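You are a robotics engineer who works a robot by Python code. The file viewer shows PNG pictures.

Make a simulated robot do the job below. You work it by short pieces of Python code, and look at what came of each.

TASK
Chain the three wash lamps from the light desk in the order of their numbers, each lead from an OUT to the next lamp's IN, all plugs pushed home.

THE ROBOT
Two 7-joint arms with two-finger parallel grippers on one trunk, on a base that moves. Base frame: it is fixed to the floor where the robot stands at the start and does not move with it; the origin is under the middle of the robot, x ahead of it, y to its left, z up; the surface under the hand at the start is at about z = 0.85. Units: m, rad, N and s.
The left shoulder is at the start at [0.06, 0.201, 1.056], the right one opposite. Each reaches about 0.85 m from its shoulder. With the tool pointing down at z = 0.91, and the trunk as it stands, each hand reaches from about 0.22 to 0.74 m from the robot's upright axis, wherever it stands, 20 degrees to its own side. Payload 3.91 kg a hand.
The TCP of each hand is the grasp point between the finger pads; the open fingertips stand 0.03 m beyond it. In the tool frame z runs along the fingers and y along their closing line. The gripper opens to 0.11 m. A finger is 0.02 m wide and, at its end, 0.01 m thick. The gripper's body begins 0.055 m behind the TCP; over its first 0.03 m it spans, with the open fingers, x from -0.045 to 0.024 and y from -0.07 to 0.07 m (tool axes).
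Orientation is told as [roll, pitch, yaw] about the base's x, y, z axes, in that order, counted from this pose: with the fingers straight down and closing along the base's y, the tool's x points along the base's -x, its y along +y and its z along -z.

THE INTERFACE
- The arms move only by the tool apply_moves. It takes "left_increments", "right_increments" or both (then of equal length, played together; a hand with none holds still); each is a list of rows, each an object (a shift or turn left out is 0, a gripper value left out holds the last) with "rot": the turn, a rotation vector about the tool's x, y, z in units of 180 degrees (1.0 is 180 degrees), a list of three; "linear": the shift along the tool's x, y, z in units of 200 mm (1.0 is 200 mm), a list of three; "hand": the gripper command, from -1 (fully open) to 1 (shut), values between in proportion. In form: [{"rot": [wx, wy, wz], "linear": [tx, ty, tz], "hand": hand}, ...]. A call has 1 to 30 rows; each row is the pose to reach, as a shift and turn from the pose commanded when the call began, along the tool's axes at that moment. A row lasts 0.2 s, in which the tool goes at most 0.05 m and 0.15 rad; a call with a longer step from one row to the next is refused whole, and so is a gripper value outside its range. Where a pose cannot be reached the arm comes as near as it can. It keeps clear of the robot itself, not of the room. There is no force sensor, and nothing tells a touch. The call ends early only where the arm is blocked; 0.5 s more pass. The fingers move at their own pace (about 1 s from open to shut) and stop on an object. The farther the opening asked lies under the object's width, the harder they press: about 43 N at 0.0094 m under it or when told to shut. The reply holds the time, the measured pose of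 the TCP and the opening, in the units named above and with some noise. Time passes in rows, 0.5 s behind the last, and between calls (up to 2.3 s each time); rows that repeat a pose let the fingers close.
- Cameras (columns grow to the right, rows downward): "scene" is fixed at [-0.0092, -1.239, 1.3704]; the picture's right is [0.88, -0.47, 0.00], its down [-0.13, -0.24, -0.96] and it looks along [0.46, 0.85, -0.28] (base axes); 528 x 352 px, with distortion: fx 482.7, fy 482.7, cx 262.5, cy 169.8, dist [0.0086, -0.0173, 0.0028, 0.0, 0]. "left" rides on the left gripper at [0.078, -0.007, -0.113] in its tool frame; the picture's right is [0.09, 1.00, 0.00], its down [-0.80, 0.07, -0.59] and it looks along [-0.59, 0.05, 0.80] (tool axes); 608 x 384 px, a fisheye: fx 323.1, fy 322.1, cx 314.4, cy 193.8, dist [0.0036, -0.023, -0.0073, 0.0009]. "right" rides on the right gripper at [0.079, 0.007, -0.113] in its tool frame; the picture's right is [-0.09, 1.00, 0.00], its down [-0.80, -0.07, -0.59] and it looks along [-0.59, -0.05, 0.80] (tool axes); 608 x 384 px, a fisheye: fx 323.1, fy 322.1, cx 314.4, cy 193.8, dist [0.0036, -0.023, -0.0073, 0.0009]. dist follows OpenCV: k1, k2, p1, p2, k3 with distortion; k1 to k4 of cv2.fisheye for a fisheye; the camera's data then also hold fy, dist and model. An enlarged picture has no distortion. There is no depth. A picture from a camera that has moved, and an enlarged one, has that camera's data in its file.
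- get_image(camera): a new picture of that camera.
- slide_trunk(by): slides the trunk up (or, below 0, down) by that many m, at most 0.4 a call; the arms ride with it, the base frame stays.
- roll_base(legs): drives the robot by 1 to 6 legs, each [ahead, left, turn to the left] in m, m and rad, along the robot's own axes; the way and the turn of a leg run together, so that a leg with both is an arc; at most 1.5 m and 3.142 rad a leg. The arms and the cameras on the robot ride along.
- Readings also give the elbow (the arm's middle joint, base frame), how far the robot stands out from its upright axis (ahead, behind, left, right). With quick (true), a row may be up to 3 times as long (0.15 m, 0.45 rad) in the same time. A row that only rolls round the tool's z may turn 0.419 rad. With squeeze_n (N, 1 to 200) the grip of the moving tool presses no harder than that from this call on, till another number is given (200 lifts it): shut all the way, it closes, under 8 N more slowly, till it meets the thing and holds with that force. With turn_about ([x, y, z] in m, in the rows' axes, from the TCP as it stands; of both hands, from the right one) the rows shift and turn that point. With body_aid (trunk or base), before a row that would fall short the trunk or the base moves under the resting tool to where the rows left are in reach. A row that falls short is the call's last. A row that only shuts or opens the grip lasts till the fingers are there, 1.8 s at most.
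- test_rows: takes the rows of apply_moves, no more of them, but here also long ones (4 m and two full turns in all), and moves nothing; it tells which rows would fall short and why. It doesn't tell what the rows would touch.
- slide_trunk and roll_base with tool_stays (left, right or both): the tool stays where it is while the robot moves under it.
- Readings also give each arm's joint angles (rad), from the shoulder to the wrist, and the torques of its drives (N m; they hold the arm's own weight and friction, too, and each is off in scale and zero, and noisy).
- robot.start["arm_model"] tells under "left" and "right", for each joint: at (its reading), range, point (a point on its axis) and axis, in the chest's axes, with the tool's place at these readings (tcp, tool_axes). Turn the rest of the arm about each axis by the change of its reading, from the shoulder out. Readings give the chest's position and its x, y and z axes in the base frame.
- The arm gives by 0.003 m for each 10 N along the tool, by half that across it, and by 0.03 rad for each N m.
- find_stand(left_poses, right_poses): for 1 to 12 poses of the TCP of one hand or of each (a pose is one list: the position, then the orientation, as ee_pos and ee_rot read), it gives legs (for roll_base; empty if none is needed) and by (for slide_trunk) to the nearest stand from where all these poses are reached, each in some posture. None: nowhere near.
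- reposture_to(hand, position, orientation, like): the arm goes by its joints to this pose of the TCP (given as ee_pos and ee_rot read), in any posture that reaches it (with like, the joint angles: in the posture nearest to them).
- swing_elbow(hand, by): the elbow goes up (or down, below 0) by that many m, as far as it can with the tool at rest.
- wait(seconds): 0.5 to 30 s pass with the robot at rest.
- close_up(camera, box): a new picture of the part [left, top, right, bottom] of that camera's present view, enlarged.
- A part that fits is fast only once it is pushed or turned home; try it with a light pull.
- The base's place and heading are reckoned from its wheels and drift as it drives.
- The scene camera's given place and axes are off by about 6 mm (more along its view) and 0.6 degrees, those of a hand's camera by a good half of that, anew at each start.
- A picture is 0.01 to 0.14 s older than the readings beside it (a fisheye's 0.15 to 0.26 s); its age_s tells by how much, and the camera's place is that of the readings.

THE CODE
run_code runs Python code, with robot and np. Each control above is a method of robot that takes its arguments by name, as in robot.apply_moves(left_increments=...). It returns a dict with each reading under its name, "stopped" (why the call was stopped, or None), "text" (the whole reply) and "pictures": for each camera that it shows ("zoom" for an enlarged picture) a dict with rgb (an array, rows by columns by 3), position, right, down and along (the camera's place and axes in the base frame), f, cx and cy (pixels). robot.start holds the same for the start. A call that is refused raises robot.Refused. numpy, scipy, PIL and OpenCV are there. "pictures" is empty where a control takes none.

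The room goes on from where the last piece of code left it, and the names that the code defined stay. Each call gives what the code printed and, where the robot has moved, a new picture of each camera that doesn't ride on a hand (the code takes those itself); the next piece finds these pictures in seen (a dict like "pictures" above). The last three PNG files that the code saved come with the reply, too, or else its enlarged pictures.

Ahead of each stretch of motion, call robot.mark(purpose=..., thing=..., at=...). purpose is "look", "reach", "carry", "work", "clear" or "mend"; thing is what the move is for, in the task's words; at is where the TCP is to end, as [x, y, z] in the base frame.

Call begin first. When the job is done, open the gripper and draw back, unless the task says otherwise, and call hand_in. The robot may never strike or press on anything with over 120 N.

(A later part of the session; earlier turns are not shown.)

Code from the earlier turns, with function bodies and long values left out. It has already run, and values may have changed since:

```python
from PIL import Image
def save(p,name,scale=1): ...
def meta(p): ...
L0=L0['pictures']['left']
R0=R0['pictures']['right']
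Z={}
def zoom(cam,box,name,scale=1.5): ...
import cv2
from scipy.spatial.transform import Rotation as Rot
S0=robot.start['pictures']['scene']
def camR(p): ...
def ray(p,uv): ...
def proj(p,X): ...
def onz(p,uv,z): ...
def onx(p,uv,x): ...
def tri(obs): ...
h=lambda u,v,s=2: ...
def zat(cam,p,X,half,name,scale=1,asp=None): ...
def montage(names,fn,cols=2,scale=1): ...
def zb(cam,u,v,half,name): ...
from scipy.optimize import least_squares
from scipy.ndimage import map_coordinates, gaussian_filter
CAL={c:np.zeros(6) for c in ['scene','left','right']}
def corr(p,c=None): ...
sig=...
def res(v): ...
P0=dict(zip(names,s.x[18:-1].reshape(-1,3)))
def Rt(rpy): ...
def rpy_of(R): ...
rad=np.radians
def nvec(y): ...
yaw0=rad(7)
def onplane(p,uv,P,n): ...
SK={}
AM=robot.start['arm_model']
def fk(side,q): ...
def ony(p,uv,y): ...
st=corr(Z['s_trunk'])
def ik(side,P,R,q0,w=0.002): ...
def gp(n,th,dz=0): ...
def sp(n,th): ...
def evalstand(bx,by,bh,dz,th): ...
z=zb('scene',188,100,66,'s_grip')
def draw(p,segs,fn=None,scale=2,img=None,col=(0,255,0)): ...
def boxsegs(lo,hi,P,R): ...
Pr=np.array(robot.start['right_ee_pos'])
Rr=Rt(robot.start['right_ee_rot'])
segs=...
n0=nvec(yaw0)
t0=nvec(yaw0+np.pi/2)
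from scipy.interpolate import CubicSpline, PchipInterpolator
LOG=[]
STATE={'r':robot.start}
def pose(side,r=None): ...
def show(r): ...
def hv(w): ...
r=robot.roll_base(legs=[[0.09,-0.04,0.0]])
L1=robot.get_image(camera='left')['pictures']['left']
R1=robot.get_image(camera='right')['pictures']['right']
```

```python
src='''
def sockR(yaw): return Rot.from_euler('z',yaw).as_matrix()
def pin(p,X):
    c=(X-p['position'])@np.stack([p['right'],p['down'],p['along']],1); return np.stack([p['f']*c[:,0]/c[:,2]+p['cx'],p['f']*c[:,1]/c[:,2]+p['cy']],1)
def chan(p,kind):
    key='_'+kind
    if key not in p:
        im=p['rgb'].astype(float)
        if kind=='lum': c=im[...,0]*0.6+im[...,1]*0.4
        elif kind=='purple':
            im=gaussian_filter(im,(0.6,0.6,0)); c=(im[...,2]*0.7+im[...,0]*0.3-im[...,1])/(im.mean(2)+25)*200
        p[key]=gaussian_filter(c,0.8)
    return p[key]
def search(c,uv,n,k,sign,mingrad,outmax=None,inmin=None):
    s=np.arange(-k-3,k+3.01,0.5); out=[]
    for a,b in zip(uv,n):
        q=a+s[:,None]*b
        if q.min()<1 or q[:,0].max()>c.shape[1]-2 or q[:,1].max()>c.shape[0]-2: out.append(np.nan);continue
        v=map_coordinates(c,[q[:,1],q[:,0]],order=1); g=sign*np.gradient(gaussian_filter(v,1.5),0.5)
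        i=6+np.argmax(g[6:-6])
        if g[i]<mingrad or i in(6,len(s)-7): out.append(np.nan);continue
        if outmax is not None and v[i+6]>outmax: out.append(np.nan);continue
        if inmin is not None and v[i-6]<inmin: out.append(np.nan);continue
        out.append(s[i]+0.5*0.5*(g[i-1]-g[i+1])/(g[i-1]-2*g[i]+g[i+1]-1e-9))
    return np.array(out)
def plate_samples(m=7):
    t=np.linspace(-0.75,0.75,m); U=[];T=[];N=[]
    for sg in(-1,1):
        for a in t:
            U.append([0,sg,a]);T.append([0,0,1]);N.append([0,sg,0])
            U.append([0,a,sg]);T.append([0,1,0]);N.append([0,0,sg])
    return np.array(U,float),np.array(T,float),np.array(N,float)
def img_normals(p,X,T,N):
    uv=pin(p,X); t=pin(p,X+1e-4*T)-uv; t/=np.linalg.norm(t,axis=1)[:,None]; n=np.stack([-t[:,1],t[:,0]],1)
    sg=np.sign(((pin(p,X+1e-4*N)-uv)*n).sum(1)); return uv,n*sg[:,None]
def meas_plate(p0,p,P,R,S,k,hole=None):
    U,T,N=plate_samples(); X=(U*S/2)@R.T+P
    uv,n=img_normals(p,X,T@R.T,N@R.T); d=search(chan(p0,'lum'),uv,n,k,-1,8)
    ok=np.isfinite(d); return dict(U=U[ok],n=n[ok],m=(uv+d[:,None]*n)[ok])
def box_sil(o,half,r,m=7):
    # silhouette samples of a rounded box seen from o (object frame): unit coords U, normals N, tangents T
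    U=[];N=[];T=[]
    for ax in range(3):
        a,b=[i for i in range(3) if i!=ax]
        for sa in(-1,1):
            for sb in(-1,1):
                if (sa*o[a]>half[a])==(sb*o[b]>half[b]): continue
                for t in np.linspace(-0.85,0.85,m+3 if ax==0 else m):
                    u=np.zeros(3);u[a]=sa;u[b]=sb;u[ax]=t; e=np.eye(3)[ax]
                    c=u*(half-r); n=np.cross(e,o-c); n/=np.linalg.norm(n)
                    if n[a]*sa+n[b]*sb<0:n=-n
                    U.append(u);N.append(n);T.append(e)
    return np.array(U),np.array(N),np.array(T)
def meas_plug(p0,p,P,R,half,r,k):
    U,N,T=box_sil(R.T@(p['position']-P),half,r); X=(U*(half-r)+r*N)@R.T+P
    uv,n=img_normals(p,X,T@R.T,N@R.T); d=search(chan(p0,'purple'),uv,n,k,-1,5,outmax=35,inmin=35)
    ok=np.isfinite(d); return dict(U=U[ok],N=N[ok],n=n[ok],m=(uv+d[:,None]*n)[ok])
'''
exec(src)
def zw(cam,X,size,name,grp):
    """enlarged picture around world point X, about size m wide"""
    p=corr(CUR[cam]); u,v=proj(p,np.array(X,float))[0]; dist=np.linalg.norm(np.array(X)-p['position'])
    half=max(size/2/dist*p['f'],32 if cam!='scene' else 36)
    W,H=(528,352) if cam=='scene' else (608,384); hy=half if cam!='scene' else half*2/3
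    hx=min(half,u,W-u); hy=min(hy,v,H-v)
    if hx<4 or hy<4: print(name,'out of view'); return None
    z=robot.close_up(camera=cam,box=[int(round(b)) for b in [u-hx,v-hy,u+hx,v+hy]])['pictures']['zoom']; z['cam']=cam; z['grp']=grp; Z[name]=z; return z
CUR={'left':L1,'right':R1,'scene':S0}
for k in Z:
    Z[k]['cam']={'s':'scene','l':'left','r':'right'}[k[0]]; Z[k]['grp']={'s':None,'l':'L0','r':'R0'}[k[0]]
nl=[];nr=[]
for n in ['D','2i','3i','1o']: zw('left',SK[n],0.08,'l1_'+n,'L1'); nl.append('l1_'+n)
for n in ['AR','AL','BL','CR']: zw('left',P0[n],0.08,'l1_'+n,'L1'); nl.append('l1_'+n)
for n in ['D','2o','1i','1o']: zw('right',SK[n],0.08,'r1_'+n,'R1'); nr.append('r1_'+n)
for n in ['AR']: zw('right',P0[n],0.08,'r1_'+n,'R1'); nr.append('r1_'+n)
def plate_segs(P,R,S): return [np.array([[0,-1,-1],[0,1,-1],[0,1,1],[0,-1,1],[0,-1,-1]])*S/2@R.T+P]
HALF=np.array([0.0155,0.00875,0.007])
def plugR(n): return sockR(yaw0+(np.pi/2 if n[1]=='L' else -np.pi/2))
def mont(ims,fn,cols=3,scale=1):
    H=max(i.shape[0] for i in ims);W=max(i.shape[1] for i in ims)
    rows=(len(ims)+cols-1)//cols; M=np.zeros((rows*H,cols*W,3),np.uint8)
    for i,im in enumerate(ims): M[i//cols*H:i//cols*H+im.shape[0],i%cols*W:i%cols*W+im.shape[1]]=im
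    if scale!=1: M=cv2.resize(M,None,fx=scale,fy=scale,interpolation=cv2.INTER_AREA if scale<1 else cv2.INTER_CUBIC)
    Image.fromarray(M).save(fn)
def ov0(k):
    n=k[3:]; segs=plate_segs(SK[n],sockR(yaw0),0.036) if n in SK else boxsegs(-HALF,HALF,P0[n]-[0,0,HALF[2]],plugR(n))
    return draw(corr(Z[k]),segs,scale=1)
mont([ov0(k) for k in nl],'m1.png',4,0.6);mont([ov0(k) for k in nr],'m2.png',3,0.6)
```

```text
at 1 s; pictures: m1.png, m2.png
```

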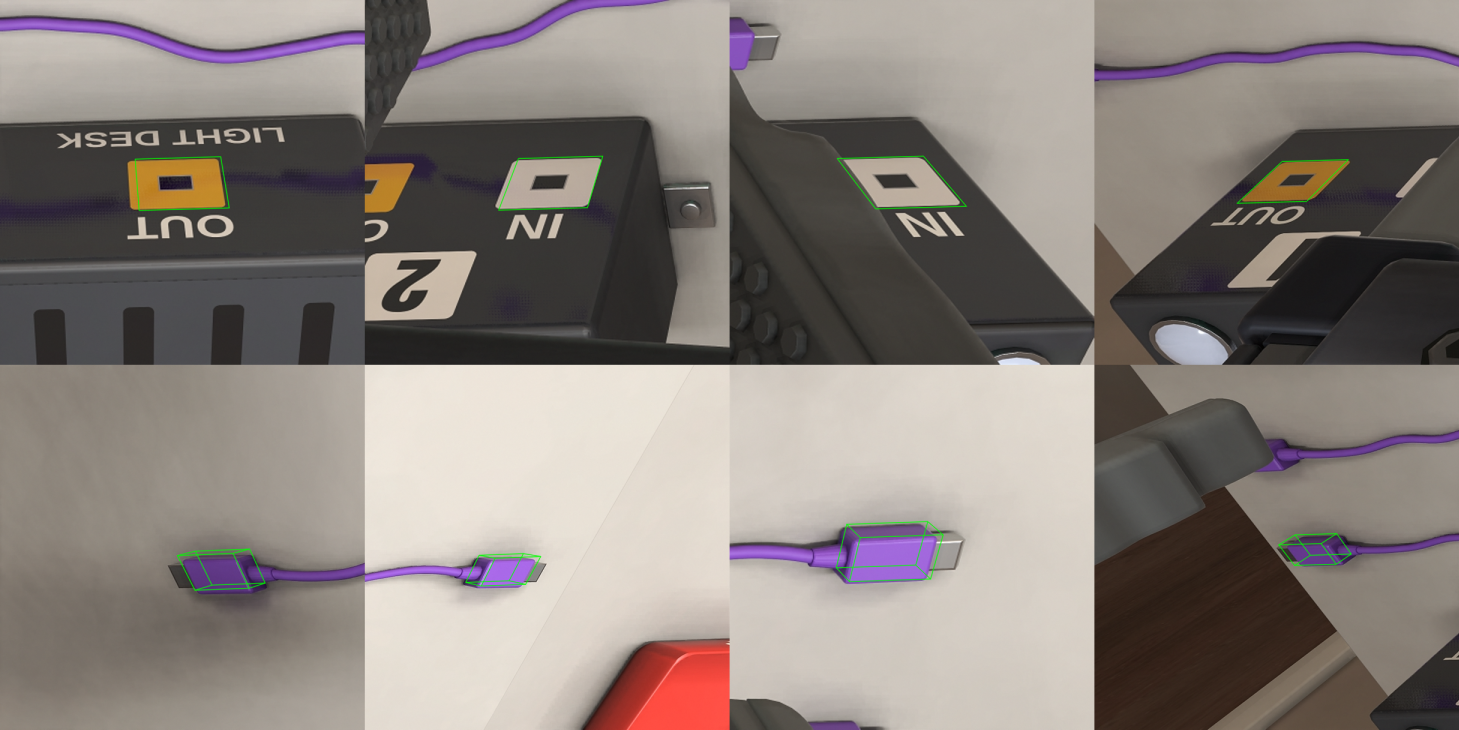

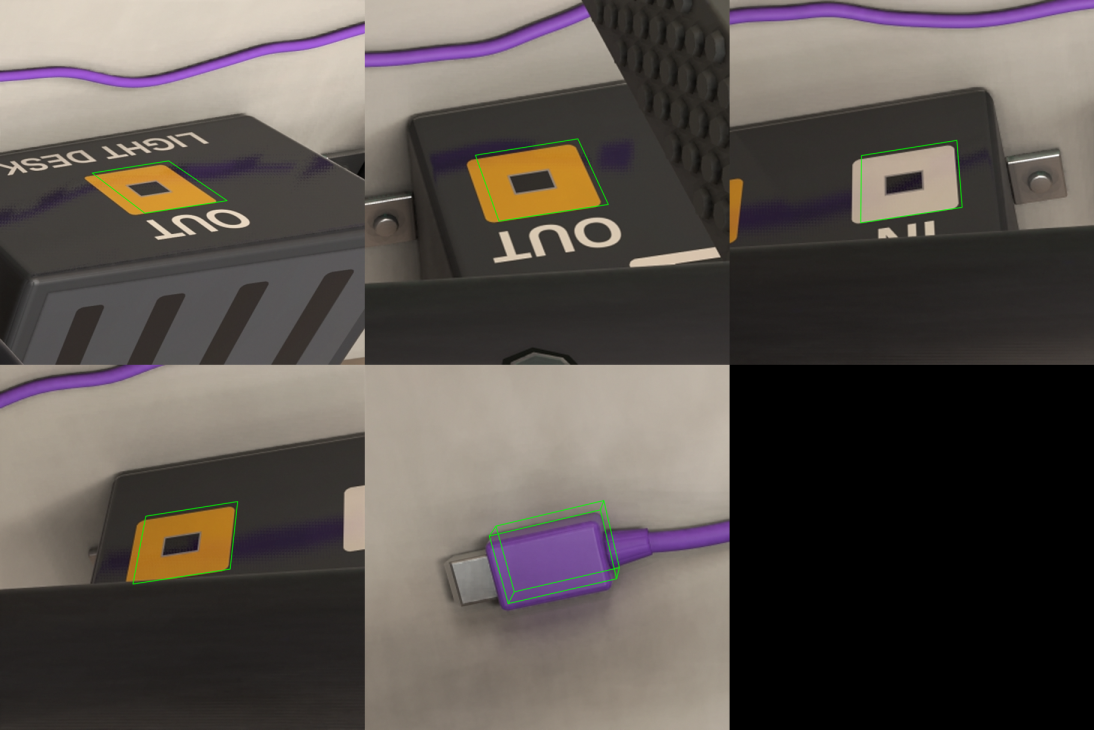

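```python
src='''
PAR={};PRI={}
def addp(k,v,mu=None,sg=None):
    PAR[k]=np.array(v,float).ravel().copy()
    if sg is not None: PRI[k]=(np.array(v if mu is None else mu,float).ravel().copy(),np.array(sg,float)*np.ones(len(PAR[k])))
def view(p,Q=None):
    Q=Q or PAR
    if '_R' not in p: p['_R']=camR(p)
    R=p['_R'];o=np.array(p['position'],float)
    g=p.get('grp')
    if g and 'g_'+g in Q:
        c=Q['g_'+g]; o=o+c[:3]; R=Rot.from_rotvec(c[3:]).as_matrix()@R
    c=Q['cal_'+p['cam']]; o=o+R@c[:3]; R=R@Rot.from_rotvec(c[3:]).as_matrix()
    if g in('L0','R0'):
        e=Q['ep0'];Re=sockR(e[2]);o=Re@o+[e[0],e[1],0];R=Re@R
    q={k:v for k,v in p.items() if k[0]!='_'}; q['position']=o;q['right'],q['down'],q['along']=R.T; return q
def sock(n,Q=None):
    Q=Q or PAR; b=Q['box_'+n[0]]; R=sockR(b[2]); off={'i':1,'o':-1}.get(n[-1],0)*Q['dims'][1]/2
    return np.array([b[0],b[1],Q['tz'][0]+Q['dims'][2]])+R[:,1]*off,R
def plug(n,Q=None):
    Q=Q or PAR; b=Q['plug_'+n]; return np.array([b[0],b[1],Q['tz'][0]+Q['half'][2]+b[3]]),Rot.from_euler('xyz',[0,b[4],b[2]]).as_matrix()
RR=0.0012
OBS={}
def measure(k,n,rng):
    p=view(Z[k])
    if n in SK:
        P,R=sock(n); kk=rng*p['f']/((P-p['position'])@p['along']); o=meas_plate(Z[k],p,P,R,PAR['dims'][0],max(kk,3))
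    else:
        P,R=plug(n); kk=rng*p['f']/((P-p['position'])@p['along']); o=meas_plug(Z[k],p,P,R,PAR['half'],RR,max(kk,3))
    OBS[(k,n)]=o
def obs_res(k,n,Q,p=None):
    o=OBS[(k,n)]; p=p or view(Z[k],Q)
    if len(o['U'])==0: return np.zeros(0)
    if n in SK: P,R=sock(n,Q); X=(o['U']*Q['dims'][0]/2)@R.T+P; b=Q['bias'][0]
    else: P,R=plug(n,Q); X=(o['U']*(Q['half']-RR)+RR*o['N'])@R.T+P; b=Q['bias'][1]
    return ((pin(p,X)-o['m'])*o['n']).sum(1)+b
def deps(k,n):
    g=Z[k].get('grp'); d={'cal_'+Z[k]['cam'],'tz','bias'}
    if g: d.add('g_'+g)
    if g in('L0','R0'): d.add('ep0')
    return d|({'box_'+n[0],'dims'} if n in SK else {'plug_'+n,'half'})
def solve(free=None,iters=4,sig=1.5,verbose=True):
    free=list(PAR) if free is None else free; idx={};N=0
    for k in free: idx[k]=np.arange(N,N+len(PAR[k]));N+=len(PAR[k])
    for it in range(iters):
        H=np.zeros((N,N));g=np.zeros(N)
        for k in free:
            if k in PRI: mu,sg=PRI[k];H[idx[k],idx[k]]+=1/sg**2;g[idx[k]]+=(PAR[k]-mu)/sg**2
        for (k,n) in OBS:
            dp=[d for d in deps(k,n) if d in idx]
            if not dp: continue
            r=obs_res(k,n,PAR)
            if len(r)==0: continue
            J=[];I=[]
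            for d in dp:
                for j in range(len(PAR[d])):
                    Q=dict(PAR);Q[d]=PAR[d].copy();Q[d][j]+=1e-6;J.append((obs_res(k,n,Q)-r)/1e-6);I.append(idx[d][j])
            J=np.array(J).T;I=np.array(I); sc=max(0.8,1.5*np.median(np.abs(r))); w=1/(1+(r/sc/1.5)**2)/sig**2
            H[np.ix_(I,I)]+=J.T@(J*w[:,None]);g[I]+=J.T@(w*r)
        dx=-np.linalg.solve(H+1e-3*np.eye(N),g)
        for k in free: PAR[k]=PAR[k]+dx[idx[k]]
    C=np.linalg.inv(H+1e-3*np.eye(N)); SD.update({k:np.sqrt(np.diag(C))[idx[k]] for k in free})
    for c in CAL: CAL[c]=PAR['cal_'+c]
SD={}
def report(keys=None,obs=None):
    for k in (keys or PAR): print(k,PAR[k].round(5).tolist(),'+-',SD.get(k,np.zeros(1)).round(5).tolist())
    print([(k,n,len(OBS[(k,n)]['U']),round(float(np.median(np.abs(obs_res(k,n,PAR)))),2)) for (k,n) in (obs or OBS) if len(OBS[(k,n)]['U'])])
def addg(g): addp('g_'+g,np.zeros(6),sg=[.0007]*3+[.0012]*3)
def ov(k,scale=1):
    segs=[]
    for (kk,n) in OBS:
        if kk!=k: continue
        segs+=plate_segs(*sock(n),PAR['dims'][0]) if n in SK else boxsegs(-PAR['half'],PAR['half'],*plug(n))
    im=draw(view(Z[k]),segs,scale=scale)
    for (kk,n),o in OBS.items():
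        if kk==k:
            for m in o['m']: cv2.circle(im,tuple(np.round(((m+.5)*scale-.5)*16).astype(int)),24,(255,0,0),-1,cv2.LINE_AA,4)
    return im
'''
exec(src)
for c in CAL: addp('cal_'+c,CAL[c],np.zeros(6),sig[c])
addp('ep0',np.zeros(3),sg=[.003,.003,.004])
for g in ['L0','R0','L1','R1']: addg(g)
addp('tz',[0.848],[0.85],0.01); addp('dims',[0.036,0.08,0.0503],sg=0.004); addp('half',HALF,sg=0.002); addp('bias',[0,0],sg=0.5)
addp('box_D',[*P0['desk'][:2],yaw0],sg=[.05,.05,.05])
for b in '123': addp('box_'+b,[*((SK[b+'i']+SK[b+'o'])/2)[:2]-[0,0.0008],yaw0],sg=[.05,.05,.05])
for n in ['AR','AL','BR','BL','CR','CL']: addp('plug_'+n,[*P0[n][:2],yaw0+(np.pi/2 if n[1]=='L' else -np.pi/2),0,0],sg=[.05,.05,.3,.00005,.003])
lst=[('l_desk','D'),('l_3','3o'),('l_3','CL'),('l_AR','AR'),('l_AL','AL'),('l_BCR','BR'),('l_BCR','CR'),('r1','AR'),('r_3','3o'),('r_3','CL'),('r_BCL','CL'),
('s4','BR'),('s4','CR'),('s5','AR'),('s_AL','AL'),('s_BCL','BL'),('s_BCL','CL'),('s_3','3i'),('s_3','3o'),('s_desk','D'),('s_2','2i'),('s_2','2o'),('s_1','1i'),('s_1','1o')]+[(k,k[3:]) for k in nl+nr]
import time;t=time.time()
for rng in (0.004,0.002,0.001):
    for k,n in lst: measure(k,n,rng)
    solve()
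print(time.time()-t);report()
mont([ov(k) for k in ['s4','s5','s_BCL','s_1']],'m1.png',2);mont([ov(k) for k in ['r1','r1_AR','l1_BL','r1_1i']],'m2.png',2)
```

```text
3.0883800983428955
cal_scene [0.00563, -0.00398, 0.00211, 0.0014, 0.00879, -0.00465] +- [0.00319, 0.00242, 0.00637, 0.00054, 0.0022, 0.00083]
cal_left [0.00168, 4e-05, 0.00105, 0.00288, -0.00388, 0.00079] +- [0.00243, 0.00214, 0.00205, 0.00152, 0.00159, 0.00194]
cal_right [-0.00156, -0.0022, -0.00129, 0.00019, -0.00062, -0.00249] +- [0.00211, 0.00207, 0.002, 0.00252, 0.00176, 0.00198]
ep0 [0.00315, -0.00167, 0.00057] +- [0.00091, 0.00092, 0.00114]
g_L0 [0.00057, 3e-05, -0.00102, 0.00096, 0.00169, 0.00025] +- [0.00063, 0.00062, 0.00051, 0.00086, 0.00097, 0.00102]
g_R0 [-0.0004, -0.00012, -5e-05, -0.00027, 0.00052, 0.00033] +- [0.00063, 0.00063, 0.00058, 0.001, 0.0011, 0.00102]
g_L1 [-0.00054, 6e-05, 0.00097, -0.00122, -0.00145, -0.00051] +- [0.00063, 0.00062, 0.00051, 0.00087, 0.00098, 0.00101]
g_R1 [0.00025, 5e-05, 3e-05, 9e-05, -0.00048, -0.00018] +- [0.00063, 0.00062, 0.00057, 0.001, 0.0011, 0.00101]
tz [0.84775] +- [0.00302]
dims [0.03833, 0.08018, 0.04774] +- [0.00025, 0.00044, 0.00034]
half [0.01573, 0.00875, 0.00732] +- [0.0001, 6e-05, 7e-05]
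bias [-0.1448, -0.20633] +- [0.22791, 0.19321]
box_D [0.68774, 0.15905, 0.12335] +- [0.00289, 0.00281, 0.00682]
box_1 [0.74198, -0.2888, 0.12115] +- [0.0029, 0.0024, 0.00304]
box_2 [0.71552, -0.06985, 0.12309] +- [0.00284, 0.00231, 0.00402]
box_3 [0.65992, 0.38799, 0.12185] +- [0.00303, 0.00369, 0.00329]
plug_AR [0.48481, -0.28515, -1.4686, -1e-05, 5e-05] +- [0.00218, 0.00221, 0.00427, 5e-05, 0.00281]
plug_AL [0.40101, 0.54454, 1.66879, 0.0, 5e-05] +- [0.00277, 0.00436, 0.00594, 5e-05, 0.00294]
plug_BR [0.64598, -0.47938, -1.43885, 1e-05, -0.00038] +- [0.00261, 0.00281, 0.00952, 5e-05, 0.00289]
plug_BL [0.53563, 0.3472, 1.69938, 1e-05, 3e-05] +- [0.00268, 0.00348, 0.00801, 5e-05, 0.00293]
plug_CR [0.72176, -0.47652, -1.44974, -0.0, -0.00033] +- [0.00287, 0.00285, 0.00875, 5e-05, 0.00286]
plug_CL [0.62116, 0.35159, 1.68844, -0.0, 0.00011] +- [0.0029, 0.00352, 0.00686, 5e-05, 0.00279]
[('l_desk', 'D', 19, 0.14), ('l_3', '3o', 14, 0.08), ('l_3', 'CL', 33, 0.22), ('l_AR', 'AR', 44, 0.23), ('l_AL', 'AL', 44, 0.23), ('l_BCR', 'BR', 45, 0.09), ('l_BCR', 'CR', 45, 0.12), ('r1', 'AR', 43, 0.26), ('r_3', '3o', 14, 0.1), ('r_3', 'CL', 45, 0.26), ('r_BCL', 'CL', 45, 0.21), ('s4', 'BR', 33, 0.2), ('s4', 'CR', 33, 0.23), ('s5', 'AR', 35, 0.49), ('s_AL', 'AL', 39, 0.2), ('s_BCL', 'BL', 47, 0.2), ('s_BCL', 'CL', 45, 0.27), ('s_3', '3i', 21, 0.08), ('s_3', '3o', 21, 0.06), ('s_desk', 'D', 21, 0.11), ('s_2', '2i', 21, 0.09), ('s_2', '2o', 14, 0.2), ('s_1', '1i', 14, 0.18), ('s_1', '1o', 14, 0.2), ('l1_D', 'D', 19, 0.1), ('l1_2i', '2i', 19, 0.11), ('l1_3i', '3i', 9, 0.03), ('l1_1o', '1o', 17, 0.06), ('l1_AR', 'AR', 43, 0.41), ('l1_AL', 'AL', 35, 0.16), ('l1_BL', 'BL', 44, 0.28), ('l1_CR', 'CR', 45, 0.12), ('r1_D', 'D', 20, 0.1), ('r1_2o', '2o', 21, 0.09), ('r1_1i', '1i', 21, 0.08), ('r1_1o',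 '1o', 18, 0.12), ('r1_AR', 'AR', 41, 0.48)]
at 1 s; pictures: m1.png, m2.png
```

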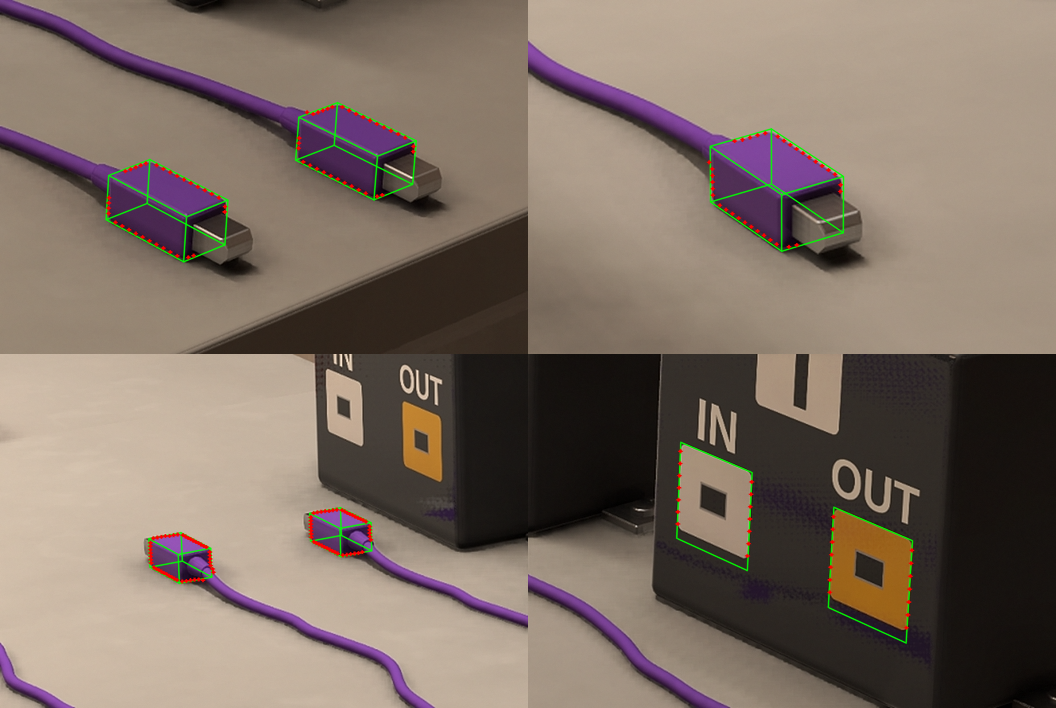

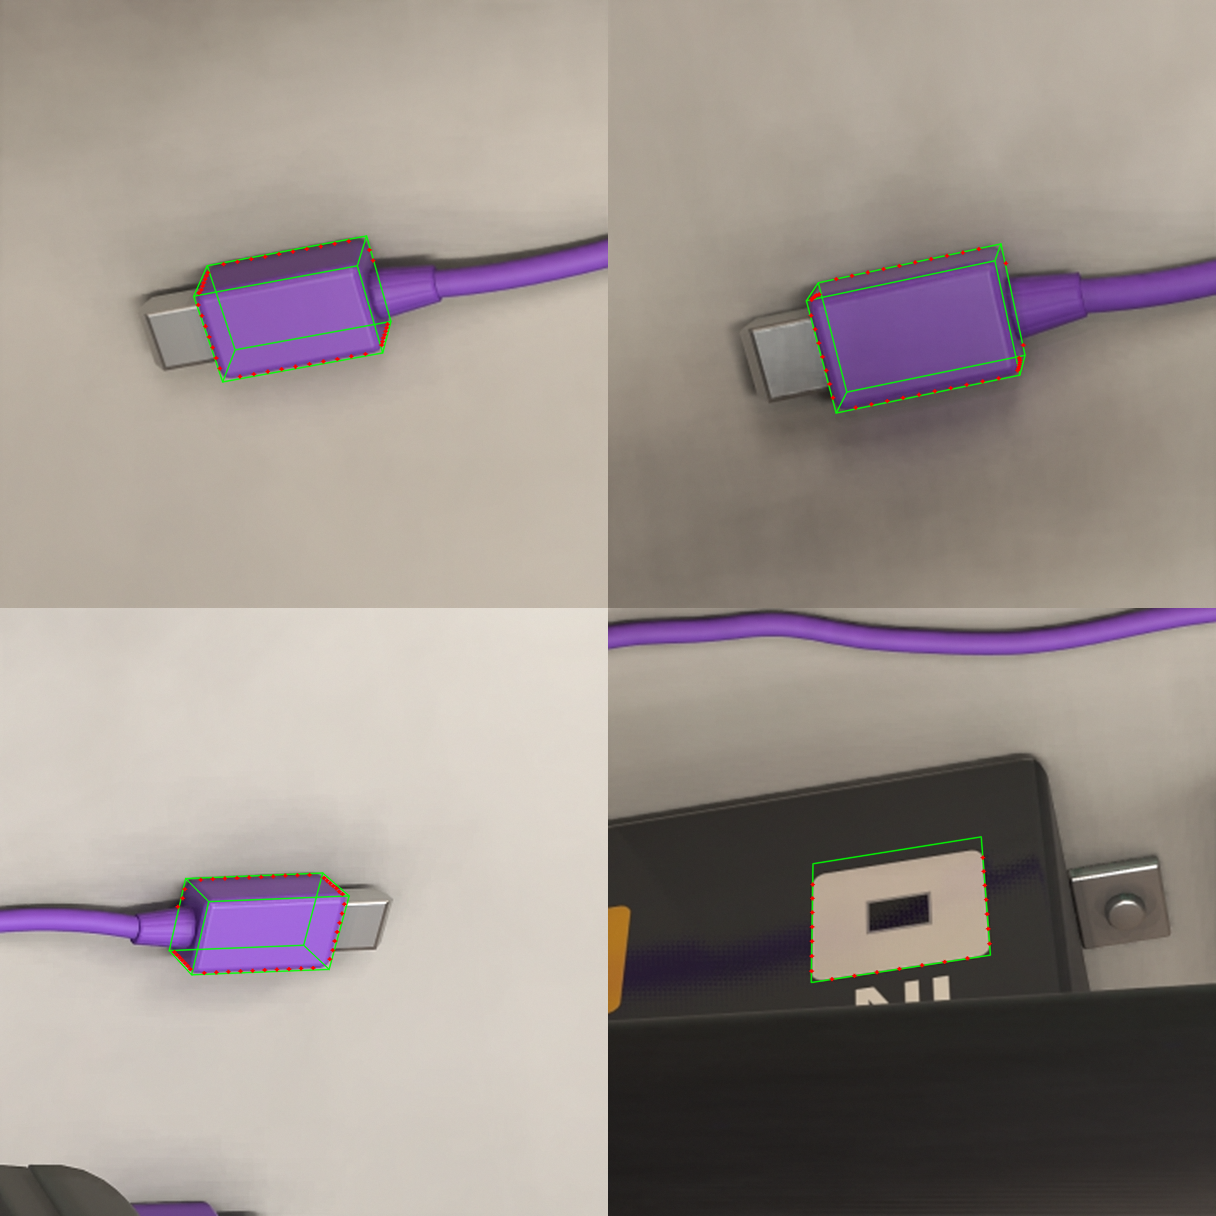

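```python
src='''
def PS(Q=None):
    Q=Q or PAR; return np.array([0,Q['dims'][0],Q['dims'][3]])
def measure(k,n,rng):
    p=view(Z[k])
    if n in SK:
        P,R=sock(n); kk=rng*p['f']/((P-p['position'])@p['along']); o=meas_plate(Z[k],p,P,R,PS(),max(kk,3))
    else:
        P,R=plug(n); kk=rng*p['f']/((P-p['position'])@p['along']); o=meas_plug(Z[k],p,P,R,PAR['half'],RR,max(kk,3))
    OBS[(k,n)]=o
def obs_res(k,n,Q,p=None):
    o=OBS[(k,n)]; p=p or view(Z[k],Q)
    if len(o['U'])==0: return np.zeros(0)
    if n in SK: P,R=sock(n,Q); X=(o['U']*PS(Q)/2)@R.T+P; b=Q['bias'][0]
    else: P,R=plug(n,Q); X=(o['U']*(Q['half']-RR)+RR*o['N'])@R.T+P; b=Q['bias'][1]
    return ((pin(p,X)-o['m'])*o['n']).sum(1)+b
def ov(k,scale=1):
    segs=[]
    for (kk,n) in OBS:
        if kk!=k: continue
        segs+=plate_segs(*sock(n),PS()) if n in SK else boxsegs(-PAR['half'],PAR['half'],*plug(n))
    im=draw(view(Z[k]),segs,scale=scale)
    for (kk,n),o in OBS.items():
        if kk==k:
            for m in o['m']: cv2.circle(im,tuple(np.round(((m+.5)*scale-.5)*16).astype(int)),24,(255,0,0),-1,cv2.LINE_AA,4)
    return im
def rect(k,P,e1,e2,size=(0.05,0.05),ppm=12000,p=None):
    p=p or view(Z[k]); a=np.arange(-size[0]/2*ppm,size[0]/2*ppm+1)/ppm; b=np.arange(-size[1]/2*ppm,size[1]/2*ppm+1)/ppm
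    A,B=np.meshgrid(a,b); uv=pin(p,P+A.reshape(-1,1)*e1+B.reshape(-1,1)*e2).astype(np.float32)
    return cv2.remap(Z[k]['rgb'].astype(np.uint8),uv[:,0].reshape(A.shape),uv[:,1].reshape(A.shape),cv2.INTER_CUBIC)
'''
exec(src)
addp('dims',[0.038,0.08,0.050,0.034],sg=0.004)
for rng in (0.003,0.002,0.001):
    for k,n in lst: measure(k,n,rng)
    solve()
report()
ims=[]
for k,n in [('r1_2o','2o'),('s_1','1i'),('l_desk','D'),('s_1','1o')]:
    P,R=sock(n); im=rect(k,P,-R[:,1],-R[:,2]); ims.append(im)
    g=im[...,0].astype(float); 
    for prof in (g[280:320].mean(0),g[:,280:320].mean(1)):
        d=np.gradient(gaussian_filter(prof,2)); print(k,[(round((i-300)/12,2),round(d[i],1)) for i in range(1,600) if abs(d[i])>2 and abs(d[i])>=abs(d[i-1]) and abs(d[i])>abs(d[i+1])])
mont(ims,'m1.png',2)
P,R=plug('AR')
for k,a,b in [('r1',h(296,629),h(333,737))]: pass
for a,b in ((h(296,629),h(581,444)),(h(333,737),h(661,421))):
    X,e=tri([(view(Z['r1']),a),(view(Z['s5']),b)]);print(R.T@(X-P),e)
ims=[rect('r1_AR',P+R[:,0]*0.015+R[:,2]*0.0042,R[:,0],R[:,1]),rect('s5',P+R[:,0]*0.015-R[:,1]*0.0058,R[:,0],-R[:,2])]
P,R=plug('BR');ims+=[rect('s4',P+R[:,0]*0.015-R[:,1]*0.0058,R[:,0],-R[:,2]),rect('s4',P+R[:,0]*0.03,R[:,1],-R[:,2])]
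for im in ims:
    for i in range(0,601,60): im[i,::4]=(0,255,0); im[::4,i]=(0,255,0)
mont(ims,'m2.png',2)
```

```text
cal_scene [0.00564, -0.00393, 0.00228, 0.00153, 0.00886, -0.00477] +- [0.00318, 0.00239, 0.00636, 0.0005, 0.00219, 0.00082]
cal_left [0.00167, -5e-05, 0.00097, 0.00249, -0.00374, 0.00086] +- [0.00242, 0.00212, 0.00205, 0.00139, 0.00158, 0.00194]
cal_right [-0.00155, -0.0021, -0.00123, 0.00022, -0.00045, -0.00238] +- [0.00211, 0.00204, 0.00199, 0.00217, 0.0017, 0.00196]
ep0 [0.00348, -0.00153, 0.00055] +- [0.00089, 0.00091, 0.00114]
g_L0 [0.00063, 7e-05, -0.001, 0.00076, 0.00215, 0.00026] +- [0.00063, 0.00062, 0.00051, 0.00086, 0.00094, 0.00102]
g_R0 [-0.00044, -0.00016, -7e-05, -0.00034, 0.00079, 0.00036] +- [0.00063, 0.00062, 0.00057, 0.00099, 0.00108, 0.00102]
g_L1 [-0.00061, 2e-05, 0.00096, -0.001, -0.00195, -0.00052] +- [0.00062, 0.00062, 0.00051, 0.00086, 0.00094, 0.001]
g_R1 [0.0003, 9e-05, 5e-05, 0.00018, -0.00076, -0.00021] +- [0.00062, 0.00062, 0.00057, 0.00097, 0.00108, 0.00101]
tz [0.84778] +- [0.00301]
dims [0.03827, 0.08018, 0.04979, 0.03422] +- [0.00025, 0.00044, 0.00031, 0.00026]
half [0.01573, 0.00875, 0.00731] +- [9e-05, 6e-05, 7e-05]
bias [-0.00468, -0.20788] +- [0.20377, 0.19236]
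box_D [0.68795, 0.15919, 0.12086] +- [0.00287, 0.00281, 0.00564]
box_1 [0.74221, -0.28867, 0.12046] +- [0.00288, 0.00239, 0.00271]
box_2 [0.71569, -0.06975, 0.12107] +- [0.00282, 0.0023, 0.00295]
box_3 [0.66017, 0.38818, 0.12252] +- [0.00301, 0.00368, 0.00291]
plug_AR [0.48504, -0.28497, -1.4694, -1e-05, 0.00024] +- [0.00216, 0.00221, 0.00422, 5e-05, 0.0028]
plug_AL [0.40125, 0.54472, 1.6688, 0.0, 7e-05] +- [0.00275, 0.00435, 0.00599, 5e-05, 0.00294]
plug_BR [0.64621, -0.47921, -1.43859, 1e-05, -0.00037] +- [0.00259, 0.0028, 0.00955, 5e-05, 0.00289]
plug_BL [0.53595, 0.34747, 1.69982, 0.0, 2e-05] +- [0.00265, 0.00346, 0.00805, 5e-05, 0.00293]
plug_CR [0.72201, -0.47637, -1.44952, 0.0, -0.00033] +- [0.00284, 0.00285, 0.00875, 5e-05, 0.00286]
plug_CL [0.62139, 0.3517, 1.68723, -0.0, 0.00017] +- [0.00287, 0.00351, 0.00689, 5e-05, 0.00278]
[('l_desk', 'D', 28, 0.2), ('l_3', '3o', 28, 0.08), ('l_3', 'CL', 34, 0.2), ('l_AR', 'AR', 44, 0.21), ('l_AL', 'AL', 44, 0.19), ('l_BCR', 'BR', 45, 0.09), ('l_BCR', 'CR', 45, 0.15), ('r1', 'AR', 43, 0.22), ('r_3', '3o', 28, 0.15), ('r_3', 'CL', 44, 0.26), ('r_BCL', 'CL', 44, 0.21), ('s4', 'BR', 33, 0.21), ('s4', 'CR', 34, 0.24), ('s5', 'AR', 34, 0.43), ('s_AL', 'AL', 39, 0.22), ('s_BCL', 'BL', 47, 0.21), ('s_BCL', 'CL', 45, 0.22), ('s_3', '3i', 28, 0.06), ('s_3', '3o', 28, 0.12), ('s_desk', 'D', 28, 0.12), ('s_2', '2i', 28, 0.06), ('s_2', '2o', 28, 0.05), ('s_1', '1i', 28, 0.06), ('s_1', '1o', 28, 0.08), ('l1_D', 'D', 28, 0.13), ('l1_2i', '2i', 28, 0.06), ('l1_3i', '3i', 20, 0.12), ('l1_1o', '1o', 28, 0.09), ('l1_AR', 'AR', 42, 0.38), ('l1_AL', 'AL', 35, 0.31), ('l1_BL', 'BL', 44, 0.27), ('l1_CR', 'CR', 45, 0.1), ('r1_D', 'D', 28, 0.05), ('r1_2o', '2o', 28, 0.06), ('r1_1i', '1i', 28, 0.07), ('r1_1o', '1o', 27, 0.1), ('r1_AR', 'AR', 43, 0.59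)]
r1_2o [(-19.17, np.float64(17.8)), (-7.5, np.float64(-5.8)), (-6.75, np.float64(-14.2)), (6.33, np.float64(13.9)), (7.08, np.float64(5.6)), (19.17, np.float64(-17.5))]
r1_2o [(-24.67, np.float64(10.4)), (-22.17, np.float64(-15.8)), (-17.08, np.float64(13.6)), (-4.17, np.float64(-10.8)), (4.92, np.float64(11.1)), (17.08, np.float64(-13.4))]
s_1 [(-19.17, np.float64(13.3)), (-7.33, np.float64(-9.2)), (6.0, np.float64(8.5)), (19.17, np.float64(-12.6))]
s_1 [(-21.42, np.float64(-4.0)), (-17.08, np.float64(15.1)), (-5.25, np.float64(-5.1)), (-4.33, np.float64(-9.5)), (4.67, np.float64(9.5)), (5.58, np.float64(4.9)), (17.17, np.float64(-14.7))]
l_desk [(-19.25, np.float64(14.3)), (-7.42, np.float64(-4.9)), (-6.58, np.float64(-14.0)), (6.58, np.float64(11.9)), (19.08, np.float64(-13.7))]
l_desk [(-22.25, np.float64(2.3)), (-17.08, np.float64(11.2)), (-4.58, np.float64(-8.2)), (4.83, np.float64(12.0)), (17.08, np.float64(-8.6))]
s_1 [(-19.0, np.float64(11.9)), (-7.0, np.float64(-9.8)), (6.17, np.float64(9.9)), (19.25, np.float64(-12.4))]
s_1 [(-24.67, np.float64(10.1)), (-22.33, np.float64(-14.4)), (-17.17, np.float64(12.9)), (-5.42, np.float64(-3.3)), (-4.42, np.float64(-10.9)), (4.67, np.float64(10.9)), (5.67, np.float64(3.3)), (17.08, np.float64(-13.4))]
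[ 0.0265 -0.0054  0.0036] [0.0, 0.0]
[0.0266 0.0058 0.0036] [0.0001, 0.0001]
at 1 s; pictures: m1.png, m2.png
```

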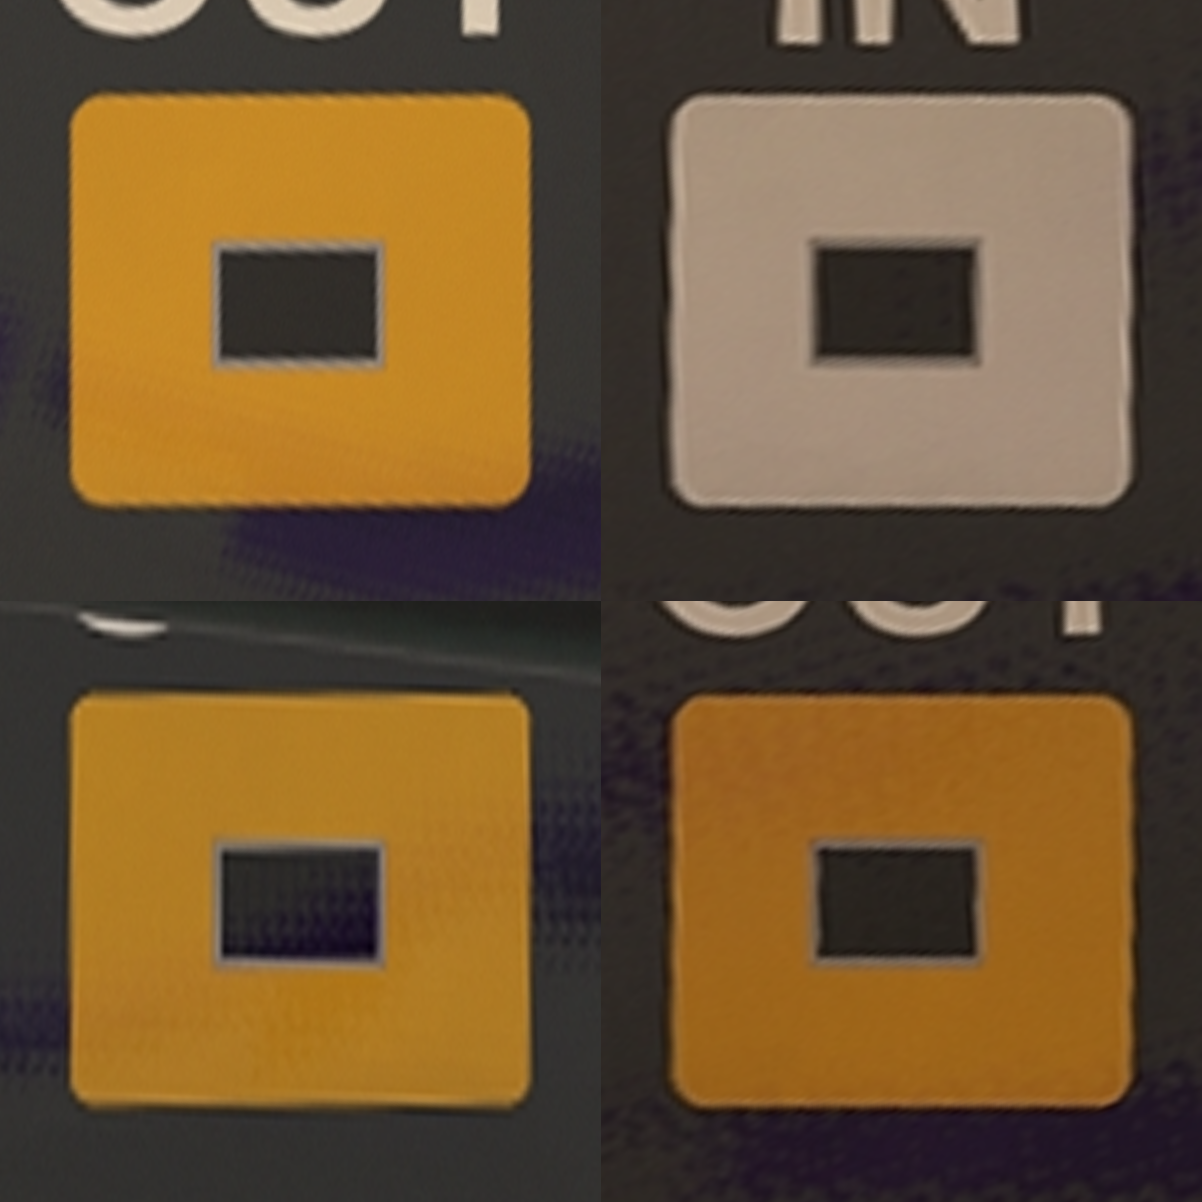

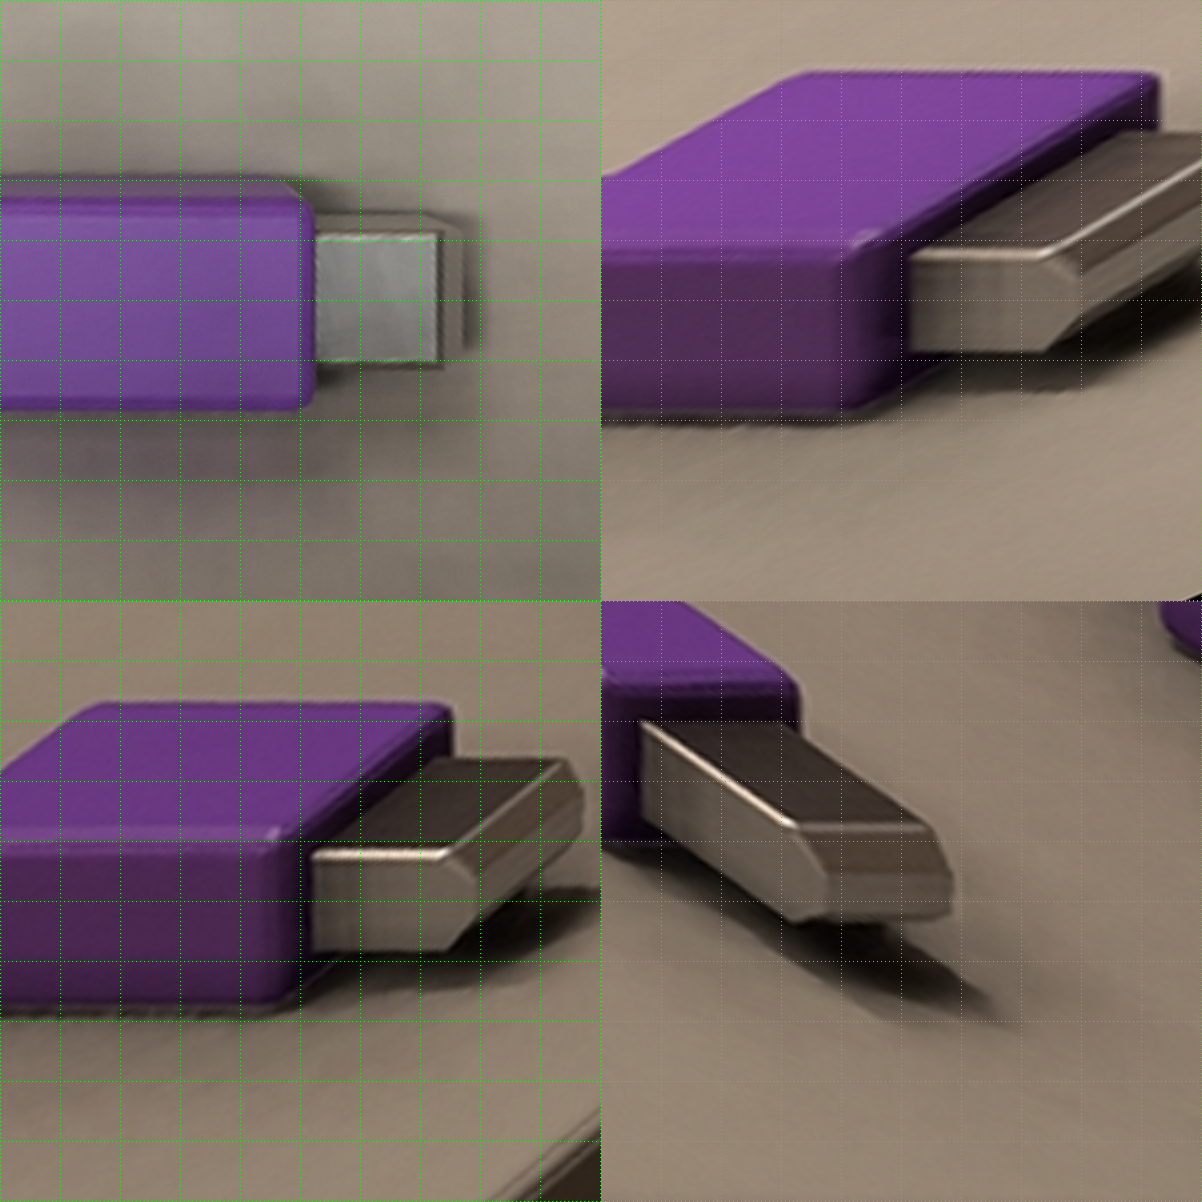

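```python
src='''
TH=rad(25)
CMD={s_:pose(s_) for s_ in('left','right')}
GW={'left':0.11,'right':0.11}
def grasp_pose(n,lat=0.0,up=0.0,back=0.0,yaw=None):
    P,R=plug(n); y=PAR['plug_'+n][2] if yaw is None else yaw
    T=P-(0.011+back)*nvec(y)-lat*nvec(yaw0); T[2]=PAR['tz'][0]+0.0334+up
    return T,Rt([0,-TH,y])
def prof(N,ramp=0.3):
    t=np.linspace(0,1,400); v=np.minimum(1,np.minimum(t,1-t)/ramp); v=np.sin(v*np.pi/2)**1.2; s=np.cumsum(v);s=(s-s[0])/(s[-1]-s[0])
    return np.interp(np.arange(1,N+1)/N,t,s)
def curve(side,wps,vmax=0.042,wmax=0.135):
    """wps: list of (P,R,width or None); smooth curve from CMD; returns sampler and cost in rows"""
    W=[(CMD[side][0],CMD[side][1],GW[side])]
    for w in wps: W.append((np.array(w[0]),w[1],W[-1][2] if len(w)<3 or w[2] is None else w[2]))
    d=[max(np.linalg.norm(b[0]-a[0])/vmax,Rot.from_matrix(a[1].T@b[1]).magnitude()/wmax,1e-3) for a,b in zip(W,W[1:])]
    u=np.r_[0,np.cumsum(d)]; R0=W[0][1]
    fp=PchipInterpolator(u,np.array([w[0] for w in W])); fr=PchipInterpolator(u,np.array([Rot.from_matrix(w[1]@R0.T).as_rotvec() for w in W]))
    uu=np.linspace(0,u[-1],300); Ps=fp(uu);Rs=Rot.from_rotvec(fr(uu))
    c=np.r_[0,np.cumsum(np.maximum(np.linalg.norm(np.diff(Ps,axis=0),axis=1)/vmax,(Rs[1:]*Rs[:-1].inv()).magnitude()/wmax)+1e-9)]
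    def at(s):
        x=np.interp(s*c[-1],c,uu); return fp(x),Rot.from_rotvec(fr(x)).as_matrix()@R0,float(np.interp(x,u,[w[2] for w in W]))
    return at,c[-1]
def plan(left=None,right=None,vmax=0.042,wmax=0.135,ramp=0.25,nmin=2):
    cv={s_:curve(s_,w,vmax,wmax) for s_,w in(('left',left),('right',right)) if w}
    cost=max(c[1] for c in cv.values()); N=nmin
    while np.diff(np.r_[0,prof(N,ramp)]).max()*cost>1: N+=1
    return {s_:[cv[s_][0](s) for s in prof(N,ramp)] for s_ in cv}
def rows_of(side,seq):
    P0_,R0_=CMD[side]
    return [{'rot':(Rot.from_matrix(R0_.T@R).as_rotvec()/np.pi).tolist(),'linear':(R0_.T@(P-P0_)/0.2).tolist(),'hand':hv(w)} for P,R,w in seq]
def hand_pts(side,w):
    def bx(lo,hi,n=5): return np.array(np.meshgrid(*[np.linspace(a,b,n) for a,b in zip(lo,hi)])).reshape(3,-1).T
    cy=-0.007 if side=='left' else 0.007
    return {'fing':np.r_[bx([-.01,w/2,-.005],[.01,w/2+.011,.03],3),bx([-.01,-w/2-.011,-.005],[.01,-w/2,.03],3),bx([-.012,w/2,-.055],[.012,w/2+.016,-.005],3),bx([-.012,-w/2-.016,-.055],[.012,-w/2,-.005],3)],
      'body':np.r_[bx([-.024,-.056,-.1],[.024,.056,-.055]),bx([-.045,-.04,-.1],[0,.04,-.055]),bx([-.045,-.045,-.25],[.045,.045,-.1])],'cam':bx([.07,cy-.016,-.14],[.105,cy+.016,-.1],3)}
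def clearance(side,seq):
    out={}
    for i,(P,R,w) in enumerate(seq):
        for nm,pts_ in hand_pts(side,w).items():
            X=pts_@R.T+P; ds={'table':X[:,2].min()-PAR['tz'][0]}
            for b,(hw,ht,dp) in {'D':(.083,.1,.13),'1':(.074,.147,.11),'2':(.074,.147,.11),'3':(.074,.147,.11)}.items():
                B=PAR['box_'+b]; L=(X-[B[0],B[1],PAR['tz'][0]])@sockR(B[2]); q=np.abs(L-[dp/2,0,ht/2])-[dp/2,hw,ht/2]
                ds['box']=min(ds.get('box',9),(np.linalg.norm(np.maximum(q,0),axis=1)+np.minimum(q.max(1),0)).min())
            for k,v in ds.items():
                if v<out.get(nm+'-'+k,(9,))[0]: out[nm+'-'+k]=(round(float(v),4),i)
    return out
def check(pl):
    for s_ in pl: print(s_,len(pl[s_]),'rows',clearance(s_,pl[s_]))
    if len(pl)==2:
        from scipy.spatial.distance import cdist
        print('hand gap',min(cdist(*[np.vstack(list(hand_pts(s_,q[2]).values()))@q[1].T+q[0] for s_,q in(('left',a),('right',b))]).min() for a,b in zip(pl['left'],pl['right'])).round(3))
    print(robot.test_rows(**{s_+'_increments':rows_of(s_,pl[s_][:30]) for s_ in pl})['text'])
def run(pl,**kw):
    r=robot.apply_moves(**{s_+'_increments':rows_of(s_,pl[s_]) for s_ in pl},**kw)
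    for s_ in pl: CMD[s_]=(pl[s_][-1][0].copy(),pl[s_][-1][1].copy()); GW[s_]=pl[s_][-1][2]
    show(r)
    if r['stopped']: print(r['text'])
    for s_ in pl:
        P,R=pose(s_); print('  err',s_,(P-CMD[s_][0]).round(4),Rot.from_matrix(R@CMD[s_][1].T).as_rotvec().round(4))
    return r
GN=[1]
def snap():
    GN[0]+=1
    for s_ in('left','right'):
        p=robot.get_image(camera=s_)['pictures'][s_]; p['cam']=s_; p['grp']=s_[0].upper()+str(GN[0]); addg(p['grp']); CUR[s_]=p; save(p,s_[0]+'.png',1.5)
    return GN[0]
'''
exec(src)
pl=plan(left=[(*grasp_pose('CL',lat=0.03,up=0.065),0.062)],right=[(*grasp_pose('CR',lat=0.005,up=0.065),0.045)])
check(pl)
print(clearance('left',[(*grasp_pose('CL',lat=0.018),0.064)]),clearance('right',[(*grasp_pose('CR'),0.045)]))
```

```text
left 17 rows {'fing-table': (0.067, 16), 'fing-box': (0.026, 16), 'body-table': (0.1381, 16), 'body-box': (0.0172, 16), 'cam-table': (0.1447, 16), 'cam-box': (0.0674, 16)}
right 17 rows {'fing-table': (0.067, 16), 'fing-box': (0.049, 13), 'body-table': (0.1381, 16), 'body-box': (0.0281, 16), 'cam-table': (0.1447, 16), 'cam-box': (0.0247, 16)}
hand gap 0.198
every row is in reach
{'fing-table': (0.002, 0), 'fing-box': (0.013, 0), 'body-table': (0.0731, 0), 'body-box': (0.005, 0), 'cam-table': (0.0797, 0), 'cam-box': (0.0384, 0)} {'fing-table': (0.002, 0), 'fing-box': (0.0649, 0), 'body-table': (0.0731, 0), 'body-box': (-0.0, 0), 'cam-table': (0.0797, 0), 'cam-box': (0.0197, 0)}
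at 1 s; pictures: scene
```

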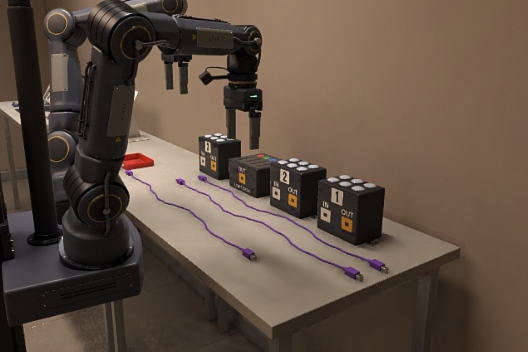

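```python
src='''
def hand_pts(side,w):
    def bx(lo,hi,n=5): return np.array(np.meshgrid(*[np.linspace(a,b,n) for a,b in zip(lo,hi)])).reshape(3,-1).T
    cy=-0.007 if side=='left' else 0.007
    cyl=np.array([[.045*np.cos(a),.045*np.sin(a),z] for a in np.arange(0,6.28,0.39) for z in np.linspace(-.25,-.1,8)])
    return {'fing':np.r_[bx([-.01,w/2,-.005],[.01,w/2+.011,.03],3),bx([-.01,-w/2-.011,-.005],[.01,-w/2,.03],3),bx([-.012,w/2,-.055],[.012,w/2+.016,-.005],3),bx([-.012,-w/2-.016,-.055],[.012,-w/2,-.005],3)],
      'body':np.r_[bx([-.024,-.056,-.1],[.024,.056,-.055]),bx([-.045,-.04,-.1],[0,.04,-.055]),cyl],'cam':bx([.07,cy-.016,-.14],[.105,cy+.016,-.1],3)}
'''
exec(src)
robot.mark(purpose='reach',thing='plugs of the first lead',at=grasp_pose('CL',lat=0.018)[0].round(4).tolist())
r=run(pl); g=snap()
new=[]
for cam,ns in (('left',['CL','BL','3o','3i','AL']),('right',['CR','BR'])):
    for n in ns:
        X=sock(n)[0] if n in SK else plug(n)[0]; k=f'{cam[0]}{g}_{n}'
        if zw(cam,X,0.07,k,CUR[cam]['grp']) is not None: measure(k,n,0.004); new.append((k,n))
mont([ov(k) for k,n in new],'m1.png',4,0.6)
```

```text
t 6.2 stopped None base [0.0932, -0.0376, 0.001] chest [0.0917, -0.0391, 1.0564]
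  left [0.5908, 0.3374, 0.9471] [  0.   -24.87  96.89] 0.0619 [-0.208, 0.66, -0.496, 1.546, -0.588, 0.981, 1.848] [-5.34, -12.17, -0.35, -4.52, -0.4, 0.1, 0.02]
  right [0.7135, -0.4664, 0.9466] [  0.11 -24.81 -82.96] 0.0448 [0.086, 0.895, -0.223, 0.981, -0.642, 1.117, 1.473] [-6.79, -17.67, -0.86, -5.43, -0.54, -0.07, -0.14]
  err left [-0.0021  0.0003  0.0009] [-0.0023 -0.0003  0.0038]
  err right [-0.0022 -0.0003  0.0004] [ 0.0035 -0.0014  0.0024]
at 6 s; pictures: scene, l.png, r.png, m1.png
```

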